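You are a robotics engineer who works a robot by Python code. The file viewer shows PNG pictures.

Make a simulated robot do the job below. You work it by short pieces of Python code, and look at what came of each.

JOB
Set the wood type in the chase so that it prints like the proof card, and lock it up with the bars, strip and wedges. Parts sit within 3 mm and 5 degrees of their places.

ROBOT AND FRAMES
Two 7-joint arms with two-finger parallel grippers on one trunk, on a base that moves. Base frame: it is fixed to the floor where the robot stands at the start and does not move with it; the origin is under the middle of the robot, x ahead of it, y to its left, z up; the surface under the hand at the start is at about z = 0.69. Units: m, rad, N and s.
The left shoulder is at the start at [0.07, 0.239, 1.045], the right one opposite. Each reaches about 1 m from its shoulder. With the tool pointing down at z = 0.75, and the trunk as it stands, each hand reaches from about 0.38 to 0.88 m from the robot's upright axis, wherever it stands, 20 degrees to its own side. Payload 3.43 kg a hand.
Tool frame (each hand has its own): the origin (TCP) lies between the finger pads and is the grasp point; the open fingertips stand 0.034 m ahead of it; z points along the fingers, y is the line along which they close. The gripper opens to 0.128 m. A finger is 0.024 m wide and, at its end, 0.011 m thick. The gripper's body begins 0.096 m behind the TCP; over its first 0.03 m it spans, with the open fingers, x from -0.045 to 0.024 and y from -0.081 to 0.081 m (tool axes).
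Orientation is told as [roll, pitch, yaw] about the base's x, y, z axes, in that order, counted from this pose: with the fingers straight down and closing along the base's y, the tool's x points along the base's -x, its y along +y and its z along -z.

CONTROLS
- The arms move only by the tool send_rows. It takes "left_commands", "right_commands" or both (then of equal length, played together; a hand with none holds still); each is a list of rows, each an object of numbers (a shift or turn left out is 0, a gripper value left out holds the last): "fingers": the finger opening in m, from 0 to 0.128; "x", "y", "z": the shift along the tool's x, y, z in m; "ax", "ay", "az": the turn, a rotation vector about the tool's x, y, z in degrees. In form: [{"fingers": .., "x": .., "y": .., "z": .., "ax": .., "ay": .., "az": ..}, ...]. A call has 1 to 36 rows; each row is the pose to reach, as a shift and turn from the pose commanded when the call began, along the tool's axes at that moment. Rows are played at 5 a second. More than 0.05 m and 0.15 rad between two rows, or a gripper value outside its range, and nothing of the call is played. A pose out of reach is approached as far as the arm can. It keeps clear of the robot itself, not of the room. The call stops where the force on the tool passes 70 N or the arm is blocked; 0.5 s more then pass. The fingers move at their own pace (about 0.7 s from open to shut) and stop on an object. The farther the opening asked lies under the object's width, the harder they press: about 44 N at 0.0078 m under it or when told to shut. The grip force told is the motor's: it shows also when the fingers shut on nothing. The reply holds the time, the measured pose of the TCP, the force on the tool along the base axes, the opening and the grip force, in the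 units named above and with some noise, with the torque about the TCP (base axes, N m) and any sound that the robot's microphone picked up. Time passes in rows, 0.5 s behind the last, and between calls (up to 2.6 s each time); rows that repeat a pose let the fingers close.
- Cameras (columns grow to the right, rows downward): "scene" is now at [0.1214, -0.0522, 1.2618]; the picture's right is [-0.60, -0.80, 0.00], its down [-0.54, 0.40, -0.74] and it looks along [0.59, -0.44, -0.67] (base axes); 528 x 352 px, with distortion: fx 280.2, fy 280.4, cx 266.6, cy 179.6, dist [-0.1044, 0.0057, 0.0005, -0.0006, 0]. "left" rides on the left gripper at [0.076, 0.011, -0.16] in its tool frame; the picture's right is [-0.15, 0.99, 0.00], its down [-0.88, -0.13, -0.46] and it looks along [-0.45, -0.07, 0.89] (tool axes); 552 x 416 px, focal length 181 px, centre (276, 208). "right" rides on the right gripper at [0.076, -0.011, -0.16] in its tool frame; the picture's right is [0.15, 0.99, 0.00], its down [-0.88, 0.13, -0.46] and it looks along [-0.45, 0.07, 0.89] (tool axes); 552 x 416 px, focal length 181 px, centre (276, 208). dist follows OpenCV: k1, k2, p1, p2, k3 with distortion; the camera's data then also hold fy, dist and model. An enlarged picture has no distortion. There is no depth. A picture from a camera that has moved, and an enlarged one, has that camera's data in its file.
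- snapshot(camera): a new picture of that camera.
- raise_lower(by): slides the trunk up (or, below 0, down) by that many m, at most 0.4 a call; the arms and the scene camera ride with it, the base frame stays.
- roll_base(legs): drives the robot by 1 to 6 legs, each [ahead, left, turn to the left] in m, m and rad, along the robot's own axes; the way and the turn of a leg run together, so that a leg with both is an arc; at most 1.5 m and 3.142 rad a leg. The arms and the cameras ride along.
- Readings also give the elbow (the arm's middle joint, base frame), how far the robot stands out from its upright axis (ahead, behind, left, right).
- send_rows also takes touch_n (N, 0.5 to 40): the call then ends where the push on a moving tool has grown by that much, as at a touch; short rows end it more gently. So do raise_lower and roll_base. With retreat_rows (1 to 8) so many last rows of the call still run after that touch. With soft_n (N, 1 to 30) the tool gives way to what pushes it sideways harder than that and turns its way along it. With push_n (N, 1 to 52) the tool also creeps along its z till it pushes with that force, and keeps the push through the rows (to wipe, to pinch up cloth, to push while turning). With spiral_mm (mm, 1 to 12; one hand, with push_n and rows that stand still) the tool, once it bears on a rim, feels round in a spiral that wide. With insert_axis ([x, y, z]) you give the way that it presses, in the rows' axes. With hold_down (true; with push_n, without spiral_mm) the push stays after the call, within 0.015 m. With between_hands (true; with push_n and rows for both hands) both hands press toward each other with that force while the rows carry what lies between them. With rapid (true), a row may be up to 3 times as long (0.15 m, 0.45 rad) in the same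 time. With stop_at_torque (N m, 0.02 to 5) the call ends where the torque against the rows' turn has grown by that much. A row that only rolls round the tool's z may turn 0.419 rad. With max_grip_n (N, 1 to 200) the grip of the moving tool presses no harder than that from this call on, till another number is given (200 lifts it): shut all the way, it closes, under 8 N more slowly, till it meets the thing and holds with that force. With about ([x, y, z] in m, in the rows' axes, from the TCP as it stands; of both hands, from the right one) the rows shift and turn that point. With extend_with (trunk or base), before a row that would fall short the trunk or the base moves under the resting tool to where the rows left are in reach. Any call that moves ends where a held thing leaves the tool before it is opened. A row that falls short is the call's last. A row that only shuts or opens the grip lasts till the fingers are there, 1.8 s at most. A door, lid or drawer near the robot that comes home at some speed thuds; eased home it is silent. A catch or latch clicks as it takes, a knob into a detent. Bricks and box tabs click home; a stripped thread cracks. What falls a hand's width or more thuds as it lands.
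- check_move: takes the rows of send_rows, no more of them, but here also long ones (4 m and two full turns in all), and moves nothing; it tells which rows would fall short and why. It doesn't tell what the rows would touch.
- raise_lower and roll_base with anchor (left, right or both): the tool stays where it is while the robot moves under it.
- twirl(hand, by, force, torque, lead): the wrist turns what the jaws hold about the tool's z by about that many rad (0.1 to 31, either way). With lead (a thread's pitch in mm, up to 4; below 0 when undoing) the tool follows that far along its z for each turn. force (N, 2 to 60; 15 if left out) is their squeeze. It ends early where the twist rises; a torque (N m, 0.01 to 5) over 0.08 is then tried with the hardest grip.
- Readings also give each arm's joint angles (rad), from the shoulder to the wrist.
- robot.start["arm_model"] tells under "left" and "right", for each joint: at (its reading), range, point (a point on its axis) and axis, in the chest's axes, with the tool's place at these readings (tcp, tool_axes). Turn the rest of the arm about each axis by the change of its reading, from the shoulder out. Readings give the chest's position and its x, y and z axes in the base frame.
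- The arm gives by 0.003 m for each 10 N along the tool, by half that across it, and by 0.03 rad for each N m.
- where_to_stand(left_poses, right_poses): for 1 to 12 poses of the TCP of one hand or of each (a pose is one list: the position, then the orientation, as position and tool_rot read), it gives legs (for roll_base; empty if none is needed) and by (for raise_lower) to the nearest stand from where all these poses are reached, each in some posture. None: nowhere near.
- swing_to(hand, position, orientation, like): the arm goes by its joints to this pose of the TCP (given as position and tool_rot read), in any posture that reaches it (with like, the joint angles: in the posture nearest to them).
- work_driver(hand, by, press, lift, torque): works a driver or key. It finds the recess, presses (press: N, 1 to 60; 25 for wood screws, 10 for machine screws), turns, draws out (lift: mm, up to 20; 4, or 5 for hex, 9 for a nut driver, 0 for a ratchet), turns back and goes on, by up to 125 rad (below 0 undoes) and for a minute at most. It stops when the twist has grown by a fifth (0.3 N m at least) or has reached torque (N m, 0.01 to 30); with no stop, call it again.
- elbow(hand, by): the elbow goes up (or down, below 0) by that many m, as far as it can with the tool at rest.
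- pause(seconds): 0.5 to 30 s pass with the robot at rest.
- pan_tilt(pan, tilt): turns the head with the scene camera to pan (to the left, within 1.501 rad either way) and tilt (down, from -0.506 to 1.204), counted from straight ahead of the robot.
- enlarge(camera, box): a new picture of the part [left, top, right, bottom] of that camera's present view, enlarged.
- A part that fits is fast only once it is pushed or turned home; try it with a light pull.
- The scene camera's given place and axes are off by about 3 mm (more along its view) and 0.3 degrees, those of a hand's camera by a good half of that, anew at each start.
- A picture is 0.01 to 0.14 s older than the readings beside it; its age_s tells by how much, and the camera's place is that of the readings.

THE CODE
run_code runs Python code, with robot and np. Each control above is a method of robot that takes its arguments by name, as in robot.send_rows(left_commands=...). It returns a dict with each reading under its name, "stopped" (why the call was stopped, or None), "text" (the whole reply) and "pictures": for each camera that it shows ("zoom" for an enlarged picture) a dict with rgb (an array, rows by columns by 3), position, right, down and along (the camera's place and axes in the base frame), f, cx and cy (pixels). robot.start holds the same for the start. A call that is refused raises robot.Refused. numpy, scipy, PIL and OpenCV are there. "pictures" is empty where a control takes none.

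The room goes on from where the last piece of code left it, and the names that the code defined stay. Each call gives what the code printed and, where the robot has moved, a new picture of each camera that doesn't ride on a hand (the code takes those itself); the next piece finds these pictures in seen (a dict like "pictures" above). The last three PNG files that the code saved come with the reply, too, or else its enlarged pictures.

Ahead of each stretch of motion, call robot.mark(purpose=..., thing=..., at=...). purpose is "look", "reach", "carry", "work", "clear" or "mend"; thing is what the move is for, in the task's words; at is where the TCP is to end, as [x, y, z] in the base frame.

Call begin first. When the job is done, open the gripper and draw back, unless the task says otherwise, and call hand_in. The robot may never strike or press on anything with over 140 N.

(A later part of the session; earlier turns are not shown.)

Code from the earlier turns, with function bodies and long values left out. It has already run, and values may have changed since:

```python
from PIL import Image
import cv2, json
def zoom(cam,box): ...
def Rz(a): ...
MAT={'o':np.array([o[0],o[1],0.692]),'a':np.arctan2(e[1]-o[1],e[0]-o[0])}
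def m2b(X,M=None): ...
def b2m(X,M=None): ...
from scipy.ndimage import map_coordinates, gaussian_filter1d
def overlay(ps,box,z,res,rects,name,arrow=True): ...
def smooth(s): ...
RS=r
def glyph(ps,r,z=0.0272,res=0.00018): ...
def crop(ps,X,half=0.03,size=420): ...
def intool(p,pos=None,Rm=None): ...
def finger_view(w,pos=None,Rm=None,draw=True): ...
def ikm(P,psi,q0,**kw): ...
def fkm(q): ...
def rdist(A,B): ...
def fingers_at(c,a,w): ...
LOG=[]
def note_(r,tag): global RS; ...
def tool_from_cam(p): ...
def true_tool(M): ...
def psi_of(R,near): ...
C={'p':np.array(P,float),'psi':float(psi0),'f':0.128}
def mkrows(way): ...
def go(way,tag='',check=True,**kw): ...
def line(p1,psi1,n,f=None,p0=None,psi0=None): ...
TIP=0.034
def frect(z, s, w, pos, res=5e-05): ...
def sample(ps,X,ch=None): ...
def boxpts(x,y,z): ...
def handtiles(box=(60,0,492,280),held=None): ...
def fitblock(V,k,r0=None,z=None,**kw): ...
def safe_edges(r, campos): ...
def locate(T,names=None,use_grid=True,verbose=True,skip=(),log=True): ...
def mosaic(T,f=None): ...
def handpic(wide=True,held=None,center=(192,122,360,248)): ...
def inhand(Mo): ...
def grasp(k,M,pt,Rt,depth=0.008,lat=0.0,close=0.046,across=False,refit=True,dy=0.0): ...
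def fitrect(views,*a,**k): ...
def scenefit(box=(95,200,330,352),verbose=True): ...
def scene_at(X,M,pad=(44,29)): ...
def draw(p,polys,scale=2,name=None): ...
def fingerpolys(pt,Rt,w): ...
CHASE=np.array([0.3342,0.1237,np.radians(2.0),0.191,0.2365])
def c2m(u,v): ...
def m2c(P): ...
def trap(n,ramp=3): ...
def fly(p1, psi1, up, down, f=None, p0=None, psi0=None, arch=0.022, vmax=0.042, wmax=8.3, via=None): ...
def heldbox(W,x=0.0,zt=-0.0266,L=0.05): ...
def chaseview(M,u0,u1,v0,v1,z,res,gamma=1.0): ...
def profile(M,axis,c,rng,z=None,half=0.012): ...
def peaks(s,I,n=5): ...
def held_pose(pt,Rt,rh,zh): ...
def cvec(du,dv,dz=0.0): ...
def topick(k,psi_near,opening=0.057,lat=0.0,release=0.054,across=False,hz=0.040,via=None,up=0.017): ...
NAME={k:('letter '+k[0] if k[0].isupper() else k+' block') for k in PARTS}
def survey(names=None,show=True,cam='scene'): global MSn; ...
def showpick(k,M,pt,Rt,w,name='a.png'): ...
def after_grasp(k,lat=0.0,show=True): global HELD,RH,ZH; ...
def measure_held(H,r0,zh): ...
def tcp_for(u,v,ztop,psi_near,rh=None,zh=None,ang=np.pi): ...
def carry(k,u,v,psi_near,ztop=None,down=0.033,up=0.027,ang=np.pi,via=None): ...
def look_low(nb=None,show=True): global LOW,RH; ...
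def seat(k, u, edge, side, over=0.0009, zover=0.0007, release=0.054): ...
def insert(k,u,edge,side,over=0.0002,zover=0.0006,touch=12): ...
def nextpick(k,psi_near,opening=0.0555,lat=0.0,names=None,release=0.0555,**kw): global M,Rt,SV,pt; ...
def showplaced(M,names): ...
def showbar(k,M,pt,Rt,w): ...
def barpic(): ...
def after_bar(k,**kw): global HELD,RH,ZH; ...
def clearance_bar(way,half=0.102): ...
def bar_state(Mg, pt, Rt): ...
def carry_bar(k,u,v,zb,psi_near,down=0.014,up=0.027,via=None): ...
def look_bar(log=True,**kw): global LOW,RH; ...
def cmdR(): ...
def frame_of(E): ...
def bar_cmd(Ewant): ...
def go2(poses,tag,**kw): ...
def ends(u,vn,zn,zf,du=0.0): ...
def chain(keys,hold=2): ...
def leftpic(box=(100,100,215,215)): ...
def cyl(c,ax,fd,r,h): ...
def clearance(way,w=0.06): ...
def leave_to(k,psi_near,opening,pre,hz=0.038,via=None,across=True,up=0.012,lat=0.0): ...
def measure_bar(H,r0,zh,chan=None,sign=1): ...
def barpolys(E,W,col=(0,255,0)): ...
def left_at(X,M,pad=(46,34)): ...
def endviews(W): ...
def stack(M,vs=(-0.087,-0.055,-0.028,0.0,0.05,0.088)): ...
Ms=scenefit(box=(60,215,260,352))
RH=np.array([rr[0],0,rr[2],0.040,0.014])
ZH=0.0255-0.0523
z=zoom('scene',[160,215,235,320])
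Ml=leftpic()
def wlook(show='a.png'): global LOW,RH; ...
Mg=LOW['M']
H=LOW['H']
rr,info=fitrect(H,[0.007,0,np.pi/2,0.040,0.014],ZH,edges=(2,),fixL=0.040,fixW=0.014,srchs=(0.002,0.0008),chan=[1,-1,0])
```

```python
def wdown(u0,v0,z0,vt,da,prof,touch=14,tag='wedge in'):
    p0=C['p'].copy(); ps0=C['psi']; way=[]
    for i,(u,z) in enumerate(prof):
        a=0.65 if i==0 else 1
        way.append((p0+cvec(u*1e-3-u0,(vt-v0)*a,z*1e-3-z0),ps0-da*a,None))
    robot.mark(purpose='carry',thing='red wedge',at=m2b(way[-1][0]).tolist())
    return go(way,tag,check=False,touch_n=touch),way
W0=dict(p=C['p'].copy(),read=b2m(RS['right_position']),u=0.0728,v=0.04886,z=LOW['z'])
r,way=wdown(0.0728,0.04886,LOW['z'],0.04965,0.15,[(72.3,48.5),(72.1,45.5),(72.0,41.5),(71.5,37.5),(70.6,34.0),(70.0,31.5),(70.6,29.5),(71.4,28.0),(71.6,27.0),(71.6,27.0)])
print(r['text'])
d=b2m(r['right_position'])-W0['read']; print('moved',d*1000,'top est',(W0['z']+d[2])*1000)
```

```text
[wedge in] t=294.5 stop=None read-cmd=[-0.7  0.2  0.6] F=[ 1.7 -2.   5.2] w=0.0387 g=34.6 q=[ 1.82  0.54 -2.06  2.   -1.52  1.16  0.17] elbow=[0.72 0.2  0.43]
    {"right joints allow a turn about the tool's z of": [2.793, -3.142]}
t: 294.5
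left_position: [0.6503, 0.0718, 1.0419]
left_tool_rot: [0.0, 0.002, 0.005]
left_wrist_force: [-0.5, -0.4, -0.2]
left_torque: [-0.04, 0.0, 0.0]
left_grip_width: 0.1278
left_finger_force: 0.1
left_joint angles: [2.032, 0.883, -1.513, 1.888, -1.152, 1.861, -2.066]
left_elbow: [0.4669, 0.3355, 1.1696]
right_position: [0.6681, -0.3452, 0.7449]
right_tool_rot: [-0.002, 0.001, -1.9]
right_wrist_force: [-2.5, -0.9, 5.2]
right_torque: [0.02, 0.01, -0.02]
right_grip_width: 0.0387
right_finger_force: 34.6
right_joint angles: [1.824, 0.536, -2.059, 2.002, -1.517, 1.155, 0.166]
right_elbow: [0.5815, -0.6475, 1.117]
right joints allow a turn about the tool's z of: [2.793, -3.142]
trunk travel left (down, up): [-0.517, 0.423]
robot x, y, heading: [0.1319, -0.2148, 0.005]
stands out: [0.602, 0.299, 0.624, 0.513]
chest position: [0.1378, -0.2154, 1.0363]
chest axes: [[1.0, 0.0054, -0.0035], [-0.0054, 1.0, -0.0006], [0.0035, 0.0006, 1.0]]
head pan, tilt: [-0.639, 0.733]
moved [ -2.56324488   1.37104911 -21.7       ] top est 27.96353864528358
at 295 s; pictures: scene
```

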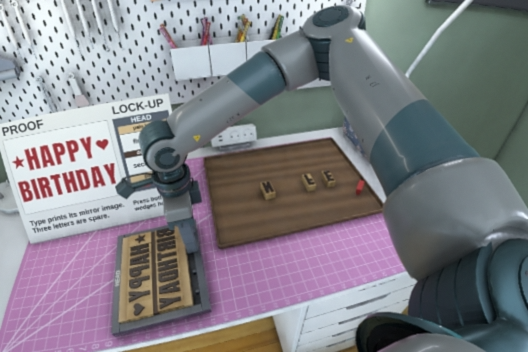

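```python
def wlook(show='a.png',log=False):
    global RH,LOW
    Mo=handpic(); Mg,ptg,Rtg=locate(Mo,names=('none',),log=log); H=inhand(Mo)
    rr,info=fitrect(H,[RH[0],0,np.pi/2,0.04,0.014],ZH,edges=(2,),fixL=0.040,fixW=0.014,srchs=(0.002,0.0008),chan=[1,-1,0]); rr[1]=0; RH=rr
    print('  in hand',np.round(rr*[1000,1000,57.3,1000,1000],2),info)
    F=np.diag([1.,-1,-1]); X=ptg+Rtg@F@np.array([RH[0],RH[1],ZH]); a=np.radians(psi_of(Rtg,C['psi']))+RH[2]
    da=(np.degrees(a-CHASE[2]-np.pi/2)+90)%180-90; uv=m2c(X)
    LOW=dict(uv=uv,z=X[2],da=da,M=Mg,pt=ptg,Rt=Rtg,H=H); print('  wedge u %.2f v %.2f top %.2f yaw %.2f'%(uv[0]*1000,uv[1]*1000,X[2]*1000,da))
    if show: Image.fromarray(chaseview(Mg,0.03,0.11,uv[1]-0.05,uv[1]+0.05,0.0244,0.0001,0.8)).save(show)
wlook()
Mg=LOW['M']
for v0 in (-0.05,0.0,0.05,0.09): print('v',v0,'bar z24.4',peaks(*profile(Mg,'u',0.057,(v0-0.003,v0+0.003),z=0.0244,half=0.014)))
z=zoom('scene',[160,205,220,250]); Image.fromarray(z['rgb']).save('b.png')
Ml=leftpic(); p=left_at(np.r_[c2m(0.072,0.05),0.02],Ml); Image.fromarray(p['rgb']).save('l.png')
```

```text
locate: grid 17 edges 0 med 0.13 true-cmd [2.37 0.95 2.06] (pred [2.6 1.  1.3]) dpsi 0.33 tilt [-1.9 -0.6] true [0.4103 0.1769 0.0544]
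  in hand [ 6.97  0.   90.13 40.   14.  ] ([0, 0, 7, 0], 7)
  wedge u 70.90 v 50.45 top 27.60 yaw 0.29
v -0.05 bar z24.4 [(44.5, 40), (46.5, 6), (47.95, -17), (49.6, 6), (63.75, -60)]
v 0.0 bar z24.4 [(44.45, 42), (45.15, 8), (47.8, -24), (48.5, 9), (63.5, -77)]
v 0.05 bar z24.4 [(44.3, 34), (47.6, -28), (48.45, 8), (63.25, -34), (64.9, 30)]
v 0.09 bar z24.4 [(44.25, 38), (44.95, 12), (47.5, -17), (48.3, 13), (63.3, -99)]
at 295 s; pictures: a.png, b.png, l.png
```

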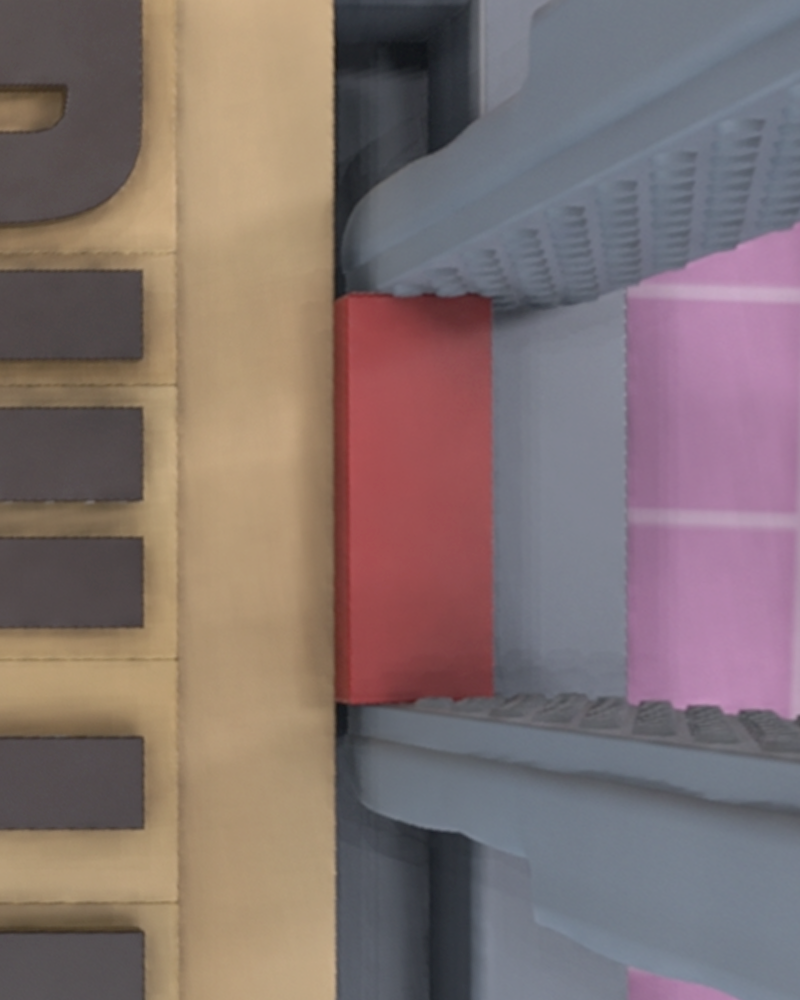

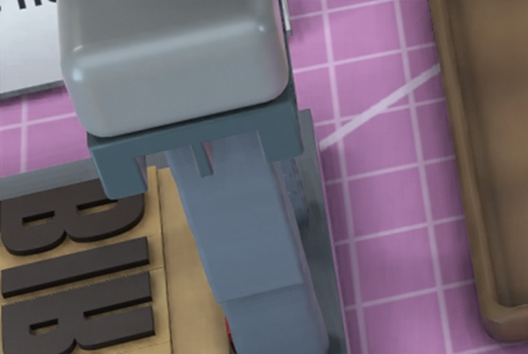

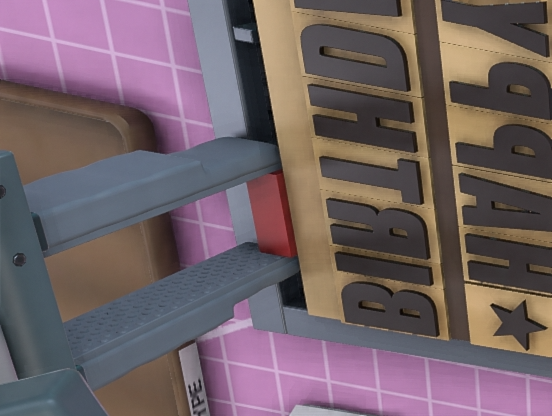

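```python
robot.mark(purpose='work',thing='red wedge',at=(np.array(RS['right_position'])-[0,0,0.001]).tolist())
before=b2m(RS['right_position'])
r=robot.send_rows(right_commands=[{'z':0.0}]*6,push_n=25); note_(r,'press w1')
print(r['text']); print((b2m(r['right_position'])-before)*1000)
```

```text
t: 295.9
left_position: [0.6497, 0.0725, 1.0414]
left_tool_rot: [0.0, 0.002, 0.005]
left_wrist_force: [0.0, -0.4, -0.3]
left_mean force: [-0.12, -0.29, -0.12]
left_torque: [0.03, 0.03, -0.01]
left_grip_width: 0.1278
left_finger_force: 0.0
left_joint angles: [2.03, 0.881, -1.515, 1.885, -1.154, 1.861, -2.068]
left_elbow: [0.4695, 0.335, 1.1698]
right_position: [0.668, -0.3451, 0.7447]
right_tool_rot: [0.0, -0.002, -1.9]
right_wrist_force: [-3.5, -3.1, 24.1]
right_mean force: [-3.13, -1.98, 20.59]
right_torque: [-0.16, 0.16, -0.01]
right_grip_width: 0.0387
right_finger_force: 35.0
right_joint angles: [1.819, 0.532, -2.058, 1.995, -1.517, 1.161, 0.162]
right_elbow: [0.5822, -0.6454, 1.1188]
right joints allow a turn about the tool's z of: [2.793, -3.142]
trunk travel left (down, up): [-0.517, 0.423]
robot x, y, heading: [0.1319, -0.2149, 0.005]
stands out: [0.602, 0.299, 0.624, 0.511]
chest position: [0.1356, -0.2142, 1.0362]
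chest axes: [[1.0, 0.0052, -0.0018], [-0.0052, 1.0, -0.0008], [0.0018, 0.0008, 1.0]]
head pan, tilt: [-0.639, 0.733]
[-0.057424   -0.12923809 -0.2       ]
at 296 s; pictures: scene
```

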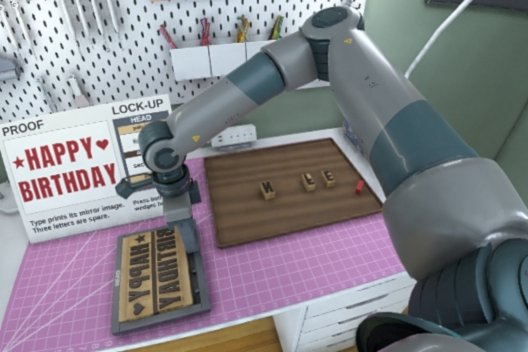

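```python
s=robot.snapshot(camera='right'); print([k for k in s if k!='pictures']); print(s['text'][:900])
wlook()
Ms=scenefit(box=(60,215,260,352),verbose=False)
p=scene_at(np.r_[c2m(0.078,0.03),0.02],Ms); Image.fromarray(cv2.resize(p['rgb'],None,fx=2,fy=2,interpolation=cv2.INTER_CUBIC)).save('b.png')
Ml=leftpic(); p=left_at(np.r_[c2m(0.072,0.05),0.02],Ml); Image.fromarray(cv2.resize(p['rgb'],None,fx=2,fy=2,interpolation=cv2.INTER_CUBIC)).save('l.png')
```

```text
['stopped', 'text', 'taken']
taken
  locate: grid 17 edges 0 med 0.16 true-cmd [2.14 1.03 1.8 ] (pred [2.6 1.  1.3]) dpsi 0.36 tilt [4.  0.1] true [0.4101 0.177  0.0541]
  in hand [ 6.96  0.   90.11 40.   14.  ] ([0, 0, 7, 0], 7)
  wedge u 70.85 v 50.55 top 27.29 yaw 0.30
at 296 s; pictures: a.png, b.png, l.png
```

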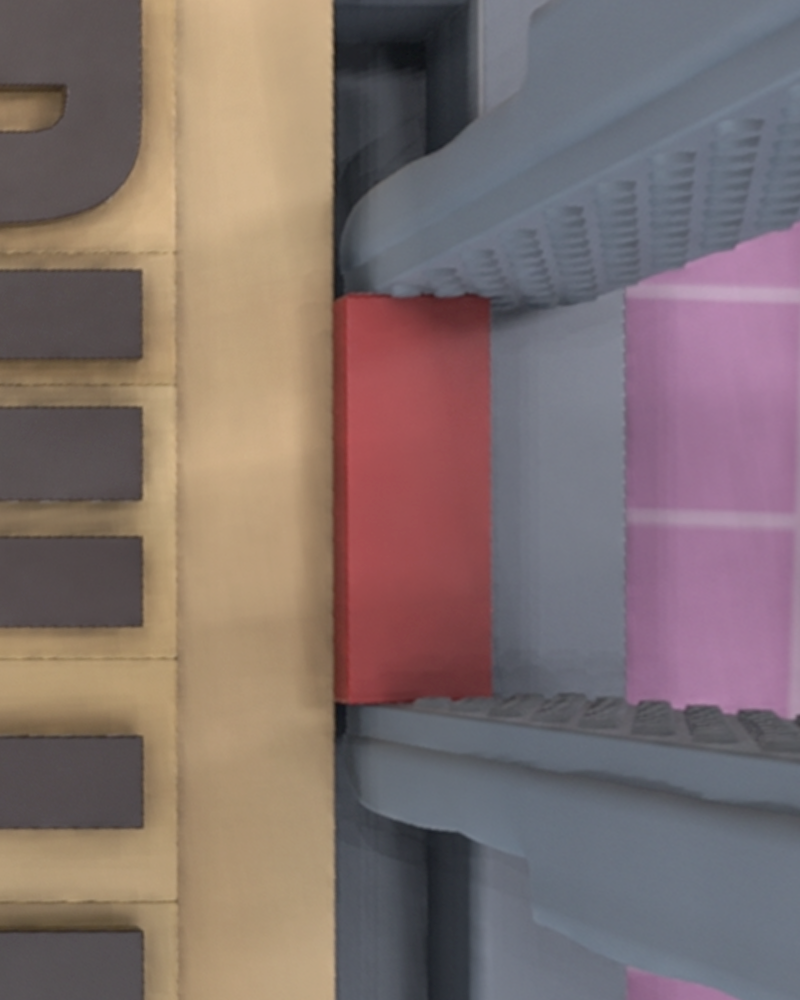

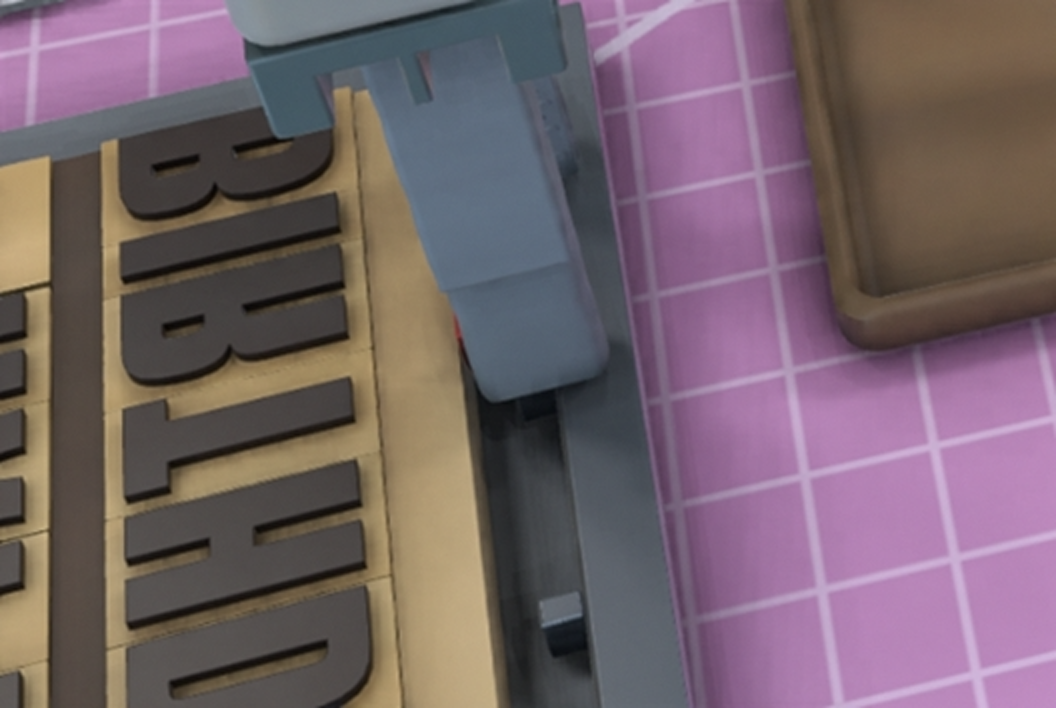

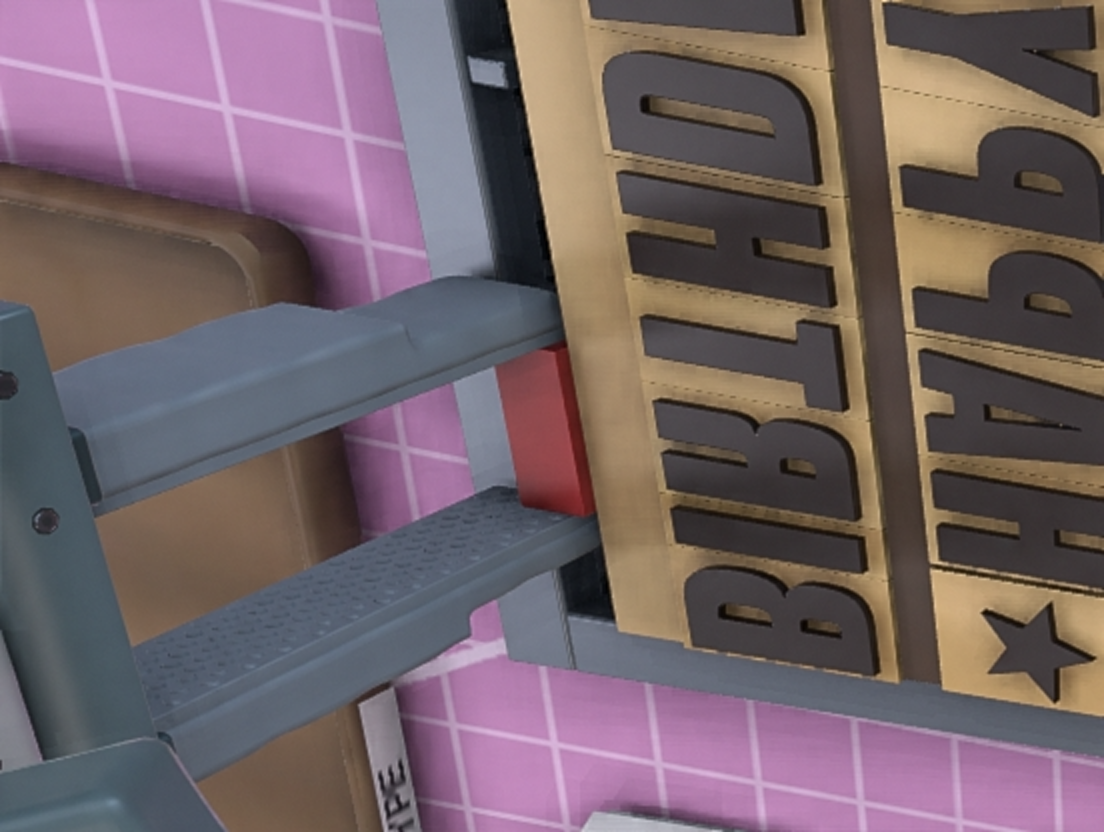

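```python
robot.mark(purpose='work',thing='red wedge',at=(np.array(RS['right_position'])+[0,0,0.001]).tolist())
before=b2m(RS['right_position'])
r=robot.send_rows(right_commands=[{'z':-0.001},{'z':-0.002},{'z':-0.002},{'z':-0.002}]); note_(r,'pull w1')
print({k:r[k] for k in r if k.startswith('right_') or 'sound' in k or 'heard' in k}); print((b2m(r['right_position'])-before)*1000)
wlook(show=None)
```

```text
{'right_position': [0.668, -0.3451, 0.7448], 'right_tool_rot': [0.0, -0.002, -1.9], 'right_wrist_force': [-2.5, -2.7, 19.2], 'right_mean force': [-3.17, -2.13, 19.24], 'right_torque': [-0.13, 0.12, 0.02], 'right_grip_width': 0.0387, 'right_finger_force': 35.0, 'right_joint angles': [1.82, 0.534, -2.058, 1.997, -1.517, 1.161, 0.164], 'right_elbow': [0.5849, -0.6438, 1.1171]}
[0.  0.  0.1]
  locate: grid 17 edges 0 med 0.16 true-cmd [2.16 1.05 1.81] (pred [2.6 1.  1.3]) dpsi 0.36 tilt [ 3.4 -0. ] true [0.4101 0.177  0.0541]
  in hand [ 6.96  0.   90.13 40.   14.  ] ([0, 0, 7, 0], 7)
  wedge u 70.84 v 50.56 top 27.31 yaw 0.32
at 297 s; pictures: scene, 1618_zoom.png, 1619_zoom.png, 1620_zoom.png
```

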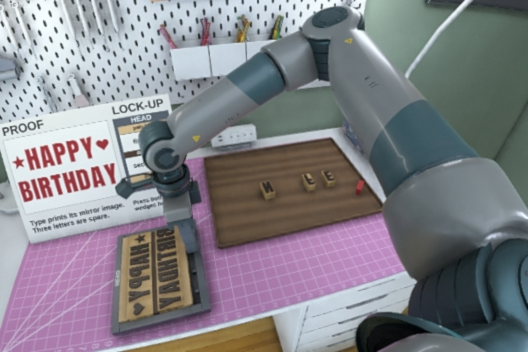

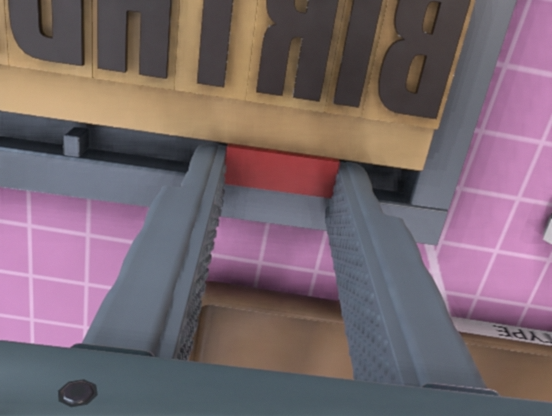

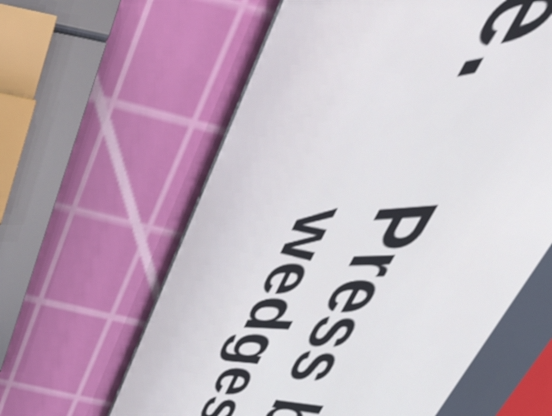

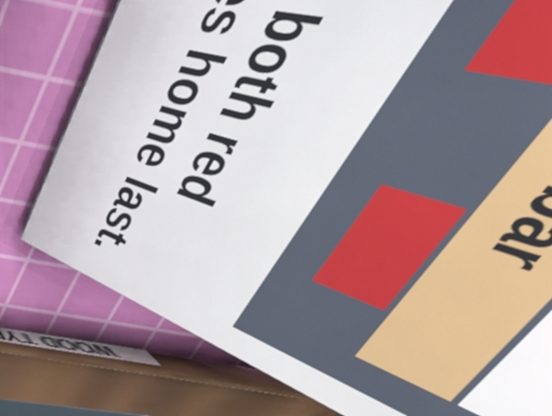

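```python
r=robot.send_rows(right_commands=[{'z':-0.004},{'z':-0.007},{'z':-0.0088},{'z':-0.0088},{'z':-0.0088}]); note_(r,'pull w1')
print({k:r[k] for k in r if k.startswith('right_') or 'sound' in k or 'heard' in k}); print((b2m(r['right_position'])-before)*1000)
wlook(show='a.png')
```

```text
{'right_position': [0.6677, -0.3451, 0.7456], 'right_tool_rot': [-0.002, -0.002, -1.9], 'right_wrist_force': [-0.9, -1.6, -0.3], 'right_mean force': [-0.39, -1.49, 0.37], 'right_torque': [-0.03, 0.01, 0.0], 'right_grip_width': 0.0387, 'right_finger_force': 35.3, 'right_joint angles': [1.822, 0.538, -2.056, 2.005, -1.517, 1.162, 0.169], 'right_elbow': [0.5837, -0.6475, 1.1168]}
[ 0.10772114 -0.27999314  0.9       ]
  locate: grid 17 edges 0 med 0.14 true-cmd [3.12 0.57 2.28] (pred [2.6 1.  1.3]) dpsi 0.31 tilt [ 2.2 -2.1] true [0.4111 0.1765 0.0546]
  in hand [ 6.96  0.   90.07 40.   14.  ] ([0, 0, 7, 0], 7)
  wedge u 71.76 v 50.01 top 27.79 yaw 0.21
at 298 s; pictures: scene, a.png
```

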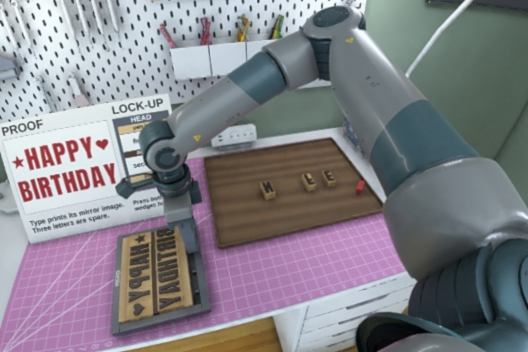

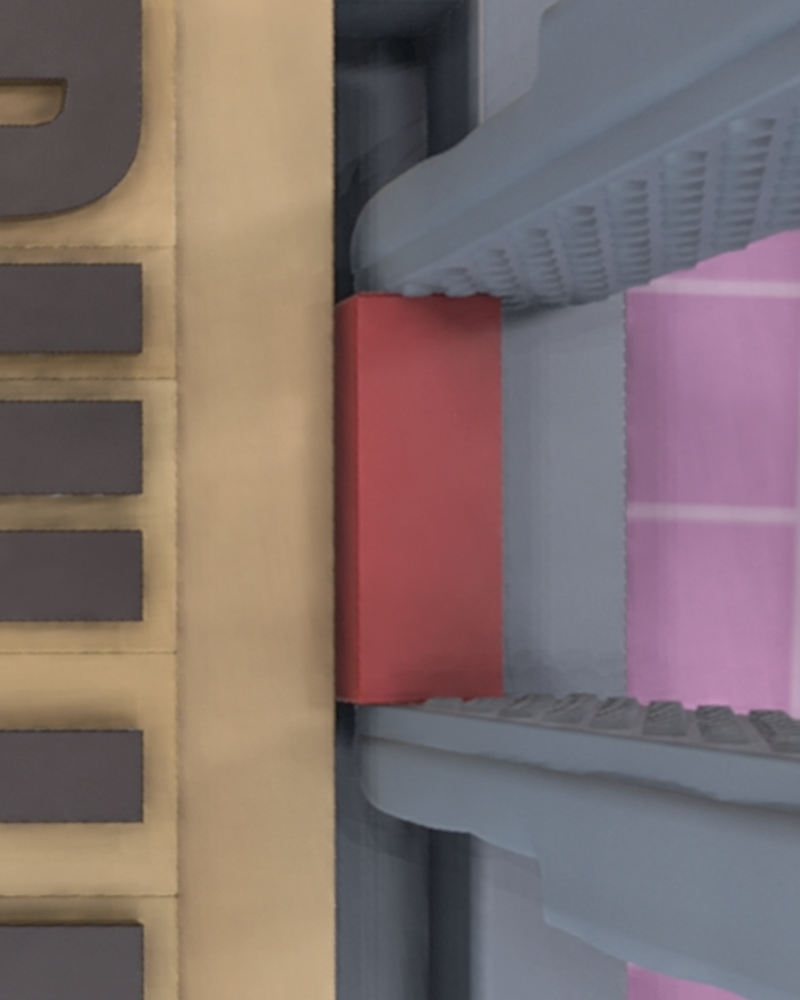

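```python
r=robot.pause(seconds=1.5); note_(r,'pause')
print({k:r[k] for k in r if k.startswith('right_')}); print(np.array(r['right_mean force'])@Rz(MAT['a']), np.degrees(MAT['a']))
for tag,l in LOG[-14:]:
    print(tag,l['t'],np.round(np.array(l['right_wrist_force'])@Rz(MAT['a']),1), np.round(np.array(l['right_mean force'])@Rz(MAT['a']),2) if 'right_mean force' in l else None,np.round(np.array(l['right_torque'])@Rz(MAT['a']),2),np.round(b2m(l['right_position'])*1000,1))
```

```text
{'right_position': [0.6676, -0.345, 0.7456], 'right_tool_rot': [-0.002, -0.002, -1.9], 'right_wrist_force': [-0.7, -1.6, 0.6], 'right_mean force': [-0.57, -1.43, 0.08], 'right_torque': [-0.05, 0.06, 0.0], 'right_grip_width': 0.0387, 'right_finger_force': 34.9, 'right_joint angles': [1.822, 0.538, -2.056, 2.005, -1.518, 1.161, 0.169], 'right_elbow': [0.5837, -0.6475, 1.1168]}
[ 1.53930411 -0.01851619  0.08      ] -111.04312111858847
level strip 265.6 [ 0.5  3.  -1.3] [ 1.07  2.63 -0.22] [0.18 0.01 0.02] [327.8 122.6  64.3]
to bar2 270.6 [-0.1  0.4 -0.2] None [0.   0.   0.01] [787.1 372.9  70.9]
grasp bar2 272.4 [ 0.5 -0.1  0.4] [ 0.12 -0.17  0.16] [-0.01 -0.03 -0.01] [786.9 371.6  51.9]
carry bar2 277.4 [-0.2  0.2 -1. ] None [-0.01 -0.01 -0.03] [404.8 128.3  72.3]
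push bar2 280.5 [0.5 0.5 0.5] [ 1.56  0.58 -0.56] [ 0.04 -0.05  0.01] [386.6 124.6  65.8]
level bar2 282.3 [ 0.8  2.4 -0.3] [0.66 2.52 0.09] [0.2 0.  0. ] [387.  123.7  65.6]
to w1 286.5 [-0.2 -0.8 -0.7] None [-0.01 -0.   -0.01] [692.9 335.4  76.9]
grasp w1 288.4 [ 0.6 -0.4 -1.3] [-0.25  0.15 -0.09] [-0.03 -0.    0.03] [692.7 337.5  51.9]
carry w1 292.4 [-0.7 -0.6  0.3] None [-0.03 -0.02  0.  ] [409.8 174.8  74.6]
wedge in 294.5 [ 1.7 -2.   5.2] None [-0.02  0.02 -0.02] [407.2 176.2  52.9]
press w1 295.9 [ 4.2 -2.2 24.1] [ 2.97 -2.21 20.59] [-0.09 -0.21 -0.01] [407.2 176.   52.7]
pull w1 296.8 [ 3.4 -1.4 19.2] [ 3.13 -2.19 19.24] [-0.07 -0.16  0.02] [407.2 176.   52.8]
pull w1 297.9 [ 1.8 -0.3 -0.3] [1.53 0.17 0.37] [ 0.   -0.03  0.  ] [407.3 175.7  53.6]
pause 299.4 [ 1.7 -0.1  0.6] [ 1.54 -0.02  0.08] [-0.04 -0.07  0.  ] [407.2 175.6  53.6]
at 299 s; pictures: scene
```

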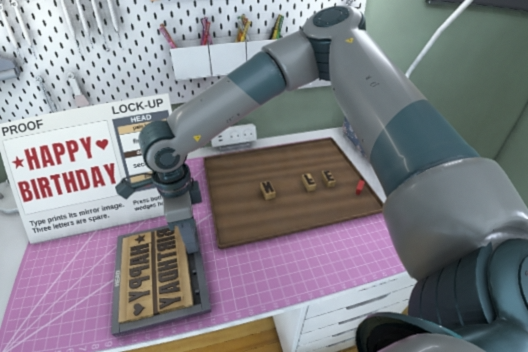

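```python
r=robot.send_rows(right_commands=[{'z':-0.001},{'z':-0.002},{'z':-0.002},{'z':-0.002},{'z':-0.002}]); note_(r,'pull w1')
def rep(r):
    print('t',r['t'],'stop',r['stopped'],'F',np.round(np.array(r['right_wrist_force'])@Rz(MAT['a']),1),'mean',np.round(np.array(r['right_mean force'])@Rz(MAT['a']),2) if 'right_mean force' in r else None,'T',np.round(np.array(r['right_torque'])@Rz(MAT['a']),2),'pos',np.round(b2m(r['right_position'])*1000,1),'w',r['right_grip_width'],'g',r['right_finger_force'],{k:r[k] for k in r if k not in robot.start and k!='pictures' and 'mean' not in k and 'joints allow' not in k})
rep(r); wlook(show='a.png')
```

```text
t 300.5 stop None F [ 1.9 -0.7  0.4] mean [ 1.54 -0.69 -0.24] T [-0.03 -0.04  0.  ] pos [407.9 174.8  55.9] w 0.0387 g 35.0 {}
  locate: grid 17 edges 0 med 0.14 true-cmd [3.14 0.66 4.31] (pred [2.6 1.  1.3]) dpsi 0.33 tilt [ 1.3 -2.6] true [0.4111 0.1766 0.0566]
  in hand [ 6.96  0.   90.13 40.   14.  ] ([0, 0, 7, 0], 7)
  wedge u 71.75 v 50.08 top 29.82 yaw 0.29
at 301 s; pictures: scene, a.png
```

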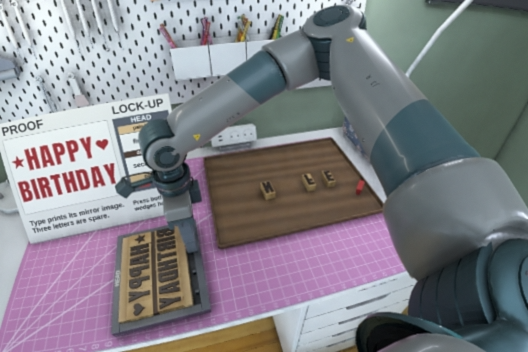

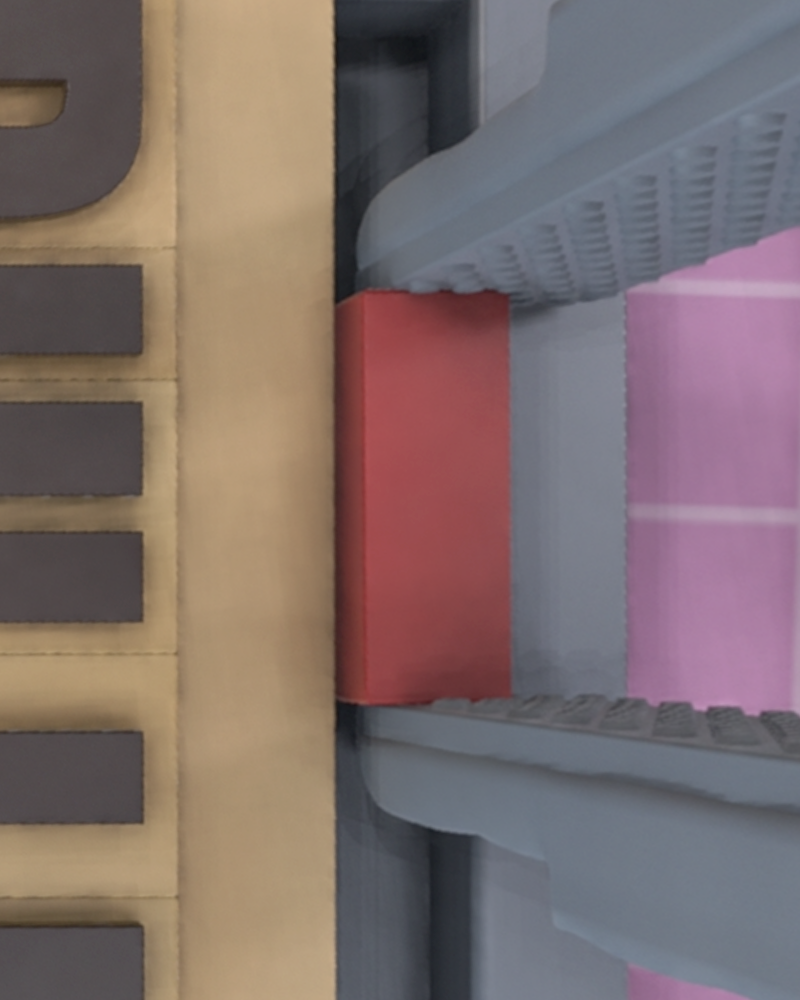

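```python
robot.mark(purpose='mend',thing='red wedge',at=RS['right_position'])
r=robot.send_rows(right_commands=[{'z':0.0018},{'z':0.0018,'fingers':0.046},{'z':-0.0006},{'z':-0.0006},{'z':-0.0006,'fingers':0.030}]); note_(r,'regrip w1'); rep(r)
Mo=handpic(); Mg,ptg,Rtg=locate(Mo,names=('none',),log=False)
for z in (0.0275,):
    for v0 in (0.04,0.05,0.06): print('wedge top',peaks(*profile(Mg,'u',0.072,(v0-0.003,v0+0.003),z=z,half=0.012),n=5))
Image.fromarray(chaseview(Mg,0.03,0.11,0.0,0.1,0.0275,0.0001,0.8)).save('a.png')
```

```text
t 302.3 stop None F [-0.7 -0.4  0.1] mean [ 0.22  0.   -0.01] T [-0.01  0.03  0.03] pos [408.1 174.9  56.3] w 0.0386 g 39.4 {}
  locate: grid 17 edges 0 med 0.13 true-cmd [2.65 0.19 4.76] (pred [2.6 1.  1.3]) dpsi 0.03 tilt [ 0.9 -2.3] true [0.4106 0.1761 0.0571]
wedge top [(61.5, -8), (62.4, -56), (65.05, 9), (66.35, 20), (80.3, 9)]
wedge top [(61.45, -10), (62.35, -58), (65.05, 8), (66.25, 26), (80.25, 6)]
wedge top [(61.45, -10), (62.35, -57), (65.05, 10), (66.2, 27), (80.3, 13)]
at 302 s; pictures: scene, a.png
```

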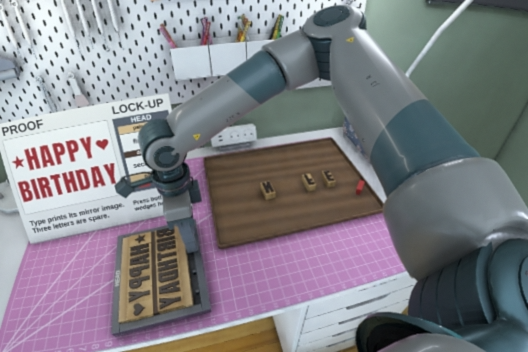

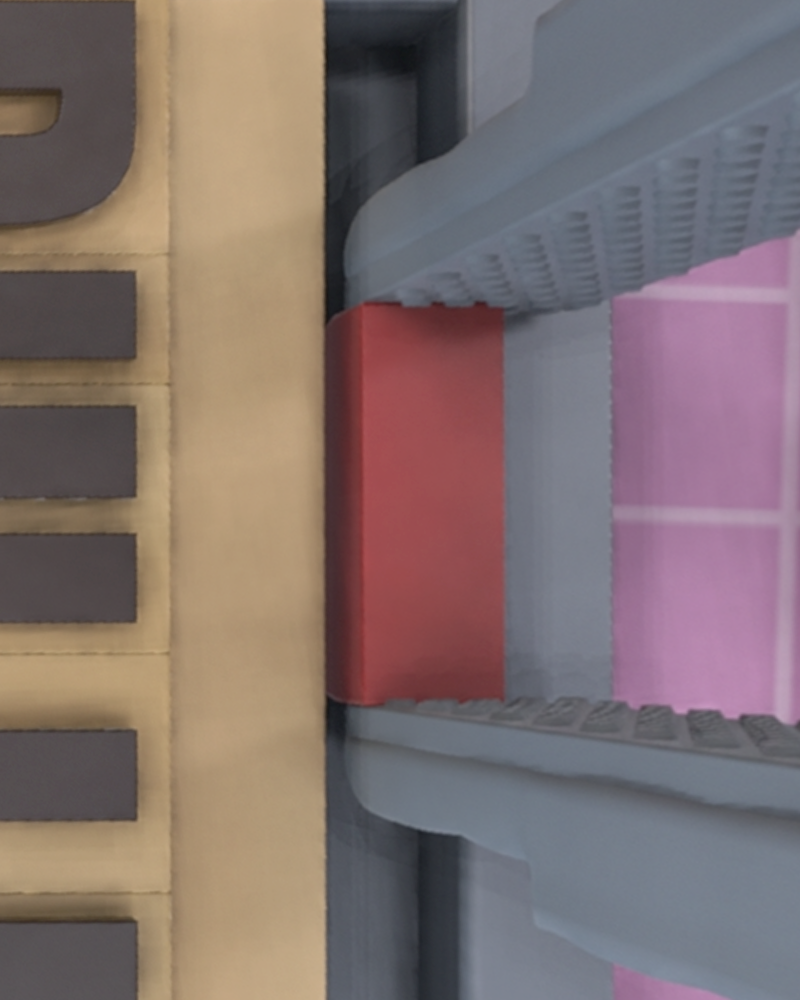

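```python
Ml=leftpic()
def redprof(M,axis,c,rng,z,half):
    s,I=profile(M,axis,c,rng,z=z,half=half); q=I[:,0]-I[:,1]; g=gaussian_filter1d(q,4,order=1); gm=gaussian_filter1d(I[:,0],4,order=1)
    return round(s[np.argmax(g)]*1000,2),round(s[np.argmin(g)]*1000,2)
for nm,Mx in(('hand',Mg),('left',Ml)):
    cp=Mx[0]['position']; cu=m2c(cp)
    print(nm,'cam',np.round(cu,4),round(cp[2],4),'slope',round((0.08-cu[0])/(cp[2]-0.0275),3),[redprof(Mx,'u',0.073,(v0-0.004,v0+0.004),0.0275,0.013) for v0 in (0.05,0.06)], 'bar foot edge',peaks(*profile(Mx,'u',0.063,(-0.01,0.01),z=0.0244,half=0.003)),'rim outer',peaks(*profile(Mx,'u',0.095,(-0.08,-0.06),z=0.019,half=0.003)))
Image.fromarray(chaseview(Ml,0.03,0.11,0.0,0.1,0.0275,0.0001,0.8)).save('l.png')
```

```text
hand cam [0.003  0.0385] 0.2137 slope 0.414 [(66.05, 80.4), (66.0, 80.3)] bar foot edge [(63.55, -78), (64.1, 6)] rim outer [(95.05, 8), (96.6, 3)]
left cam [-0.3013 -0.1738] 0.5079 slope 0.794 [(61.5, 80.8), (61.55, 80.8)] bar foot edge [(62.65, 5), (63.5, -89), (64.55, 4), (65.4, 5)] rim outer [(95.45, 17), (97.4, 3)]
at 302 s; pictures: l.png
```

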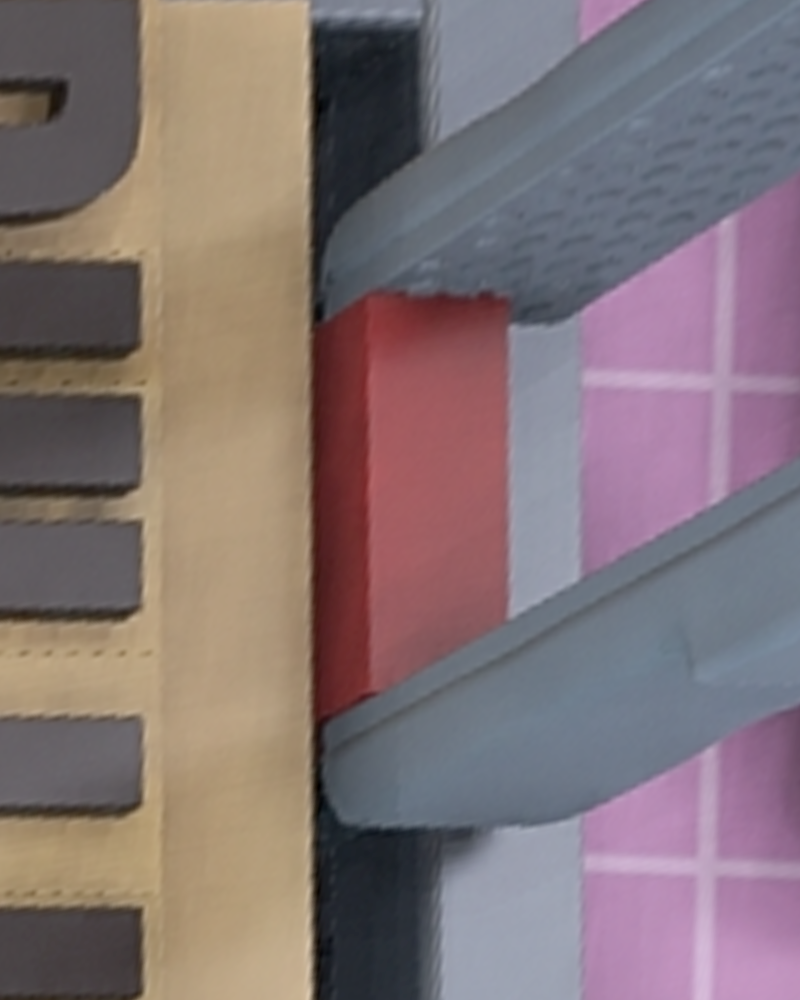

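```python
robot.mark(purpose='work',thing='red wedge',at=(np.array(RS['right_position'])-[0,0,0.001]).tolist())
r=robot.send_rows(right_commands=[{'z':0.0}]*7,push_n=32); note_(r,'press w1'); rep(r)
print([l for l in r['text'].split('\n') if not l.startswith(('left','right','trunk','robot','stands','chest','head'))])
def wtop(vc,show=None):
    Mo=handpic(); Mg,ptg,Rtg=locate(Mo,names=('none',),log=False); Ml=leftpic(); o=[]
    for nm,Mx in(('hand',Mg),('left',Ml)):
        cp=Mx[0]['position']; cu=m2c(cp); sl=(0.08-cu[0])/(cp[2]-0.0275)
        e=np.mean([redprof(Mx,'u',0.073,(v0-0.004,v0+0.004),0.0275,0.013)[1] for v0 in (vc+0.002,vc+0.01)]); o.append((sl,e))
    d=(o[1][1]-o[0][1])/(o[1][0]-o[0][0]); print('  edges',np.round(o,3).tolist(),'top %.2f centre %.2f'%(27.5+d,o[0][1]-d*o[0][0]-7),'tips z %.2f'%((ptg[2]-TIP)*1000))
    if show: Image.fromarray(np.hstack([chaseview(Mx,0.04,0.10,vc-0.04,vc+0.04,0.0275,0.0001,0.8) for Mx in(Mg,Ml)])).save(show)
    return Mg,ptg,Rtg
_=wtop(0.05,'a.png')
```

```text
t 303.8 stop None F [ 4.6 -1.8 32.4] mean [ 2.34 -0.8  21.4 ] T [-0.08  0.06  0.09] pos [406.5 175.1  53.7] w 0.0386 g 39.4 {'heard': 'snap'}
['t: 303.8', 'heard: snap']
  locate: grid 17 edges 0 med 0.15 true-cmd [1.97 0.3  1.85] (pred [2.6 1.  1.3]) dpsi 0.04 tilt [-2.2 -1.1] true [0.4099 0.1762 0.0542]
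  edges [[0.421, 79.175], [0.793, 79.25]] top 27.70 centre 72.09 tips z 20.17
at 304 s; pictures: scene, a.png
```

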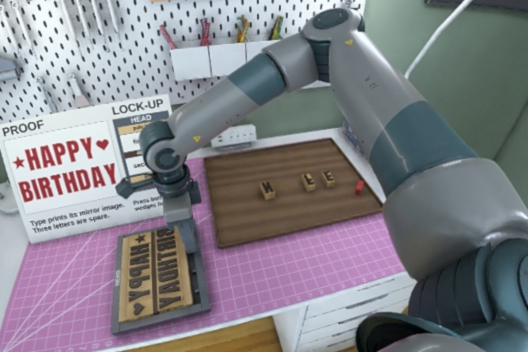

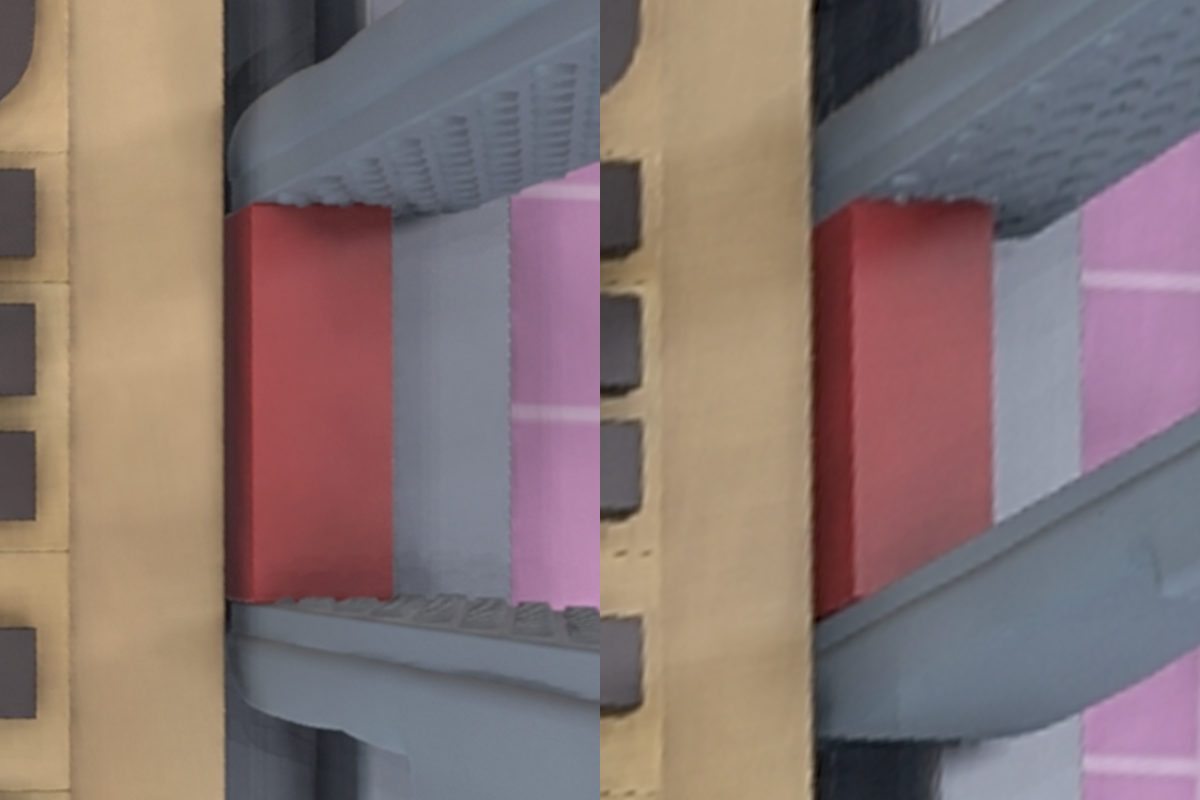

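```python
r=robot.send_rows(right_commands=[{'z':-0.005},{'z':-0.011},{'z':-0.014},{'z':-0.0148},{'z':-0.0148},{'z':-0.0148}]); note_(r,'pull w1'); rep(r)
Mg,ptg,Rtg=wtop(0.05,'a.png')
```

```text
t 305.1 stop None F [-1.1 -1.5  0.1] mean [-0.57 -1.76  0.3 ] T [0.07 0.12 0.05] pos [406.4 175.2  53.7] w 0.0386 g 39.3 {}
  locate: grid 16 edges 0 med 0.16 true-cmd [1.94 0.36 1.9 ] (pred [2.6 1.  1.3]) dpsi 0.04 tilt [-1.1 -2.1] true [0.4099 0.1763 0.0542]
  edges [[0.422, 79.225], [0.793, 79.275]] top 27.63 centre 72.17 tips z 20.22
at 305 s; pictures: scene, a.png
```

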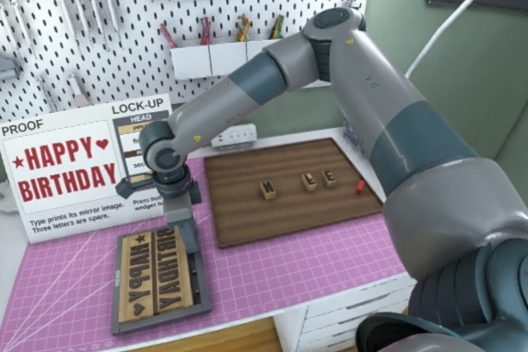

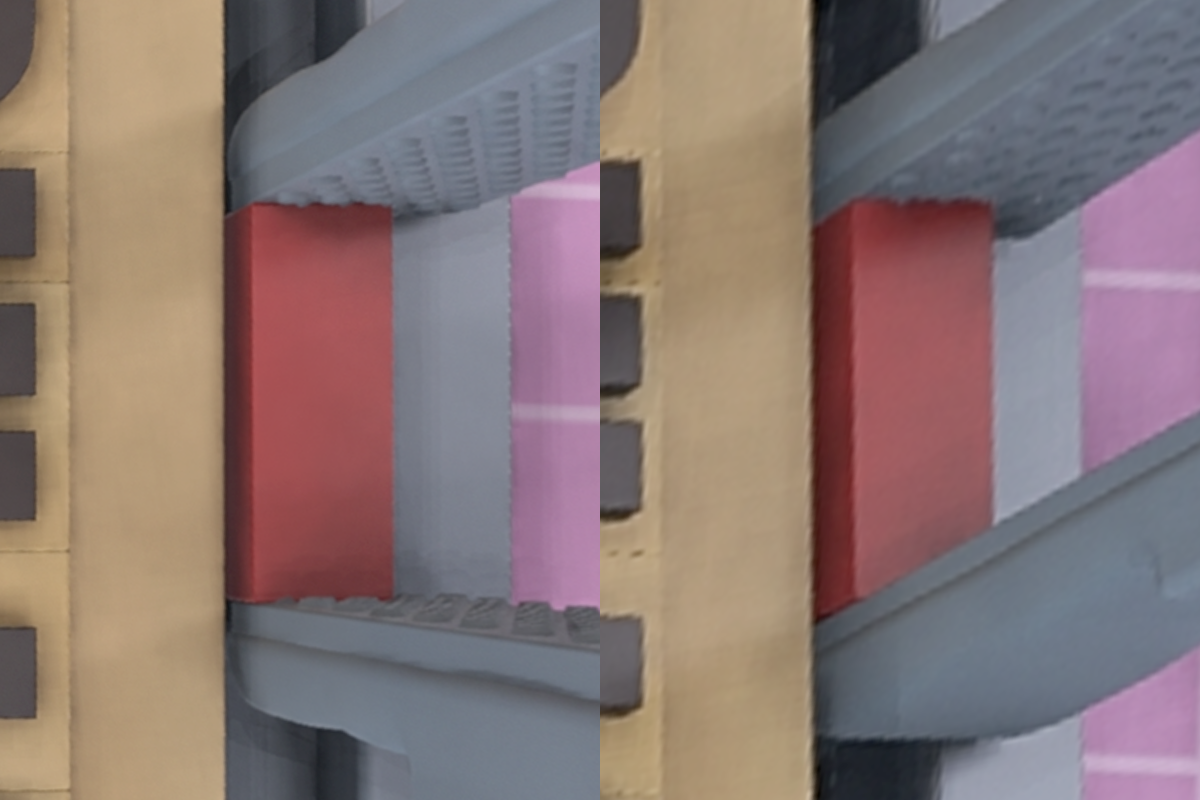

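```python
r=robot.send_rows(right_commands=[{'z':-0.0012},{'z':-0.002},{'z':-0.002},{'z':-0.002},{'z':-0.002}]); note_(r,'pull w1'); rep(r)
Mg,ptg,Rtg=wtop(0.05,'a.png')
```

```text
t 306.2 stop None F [-1.9 -1.4 -2.7] mean [-2.04 -1.69 -2.83] T [ 0.07  0.16 -0.05] pos [406.4 175.2  53.7] w 0.0386 g 38.7 {}
  locate: grid 17 edges 0 med 0.14 true-cmd [1.95 0.1  1.97] (pred [2.6 1.  1.3]) dpsi 0.07 tilt [-0.7 -0.5] true [0.4099 0.176  0.0543]
  edges [[0.422, 79.275], [0.793, 79.275]] top 27.50 centre 72.28 tips z 20.29
at 306 s; pictures: scene, a.png
```

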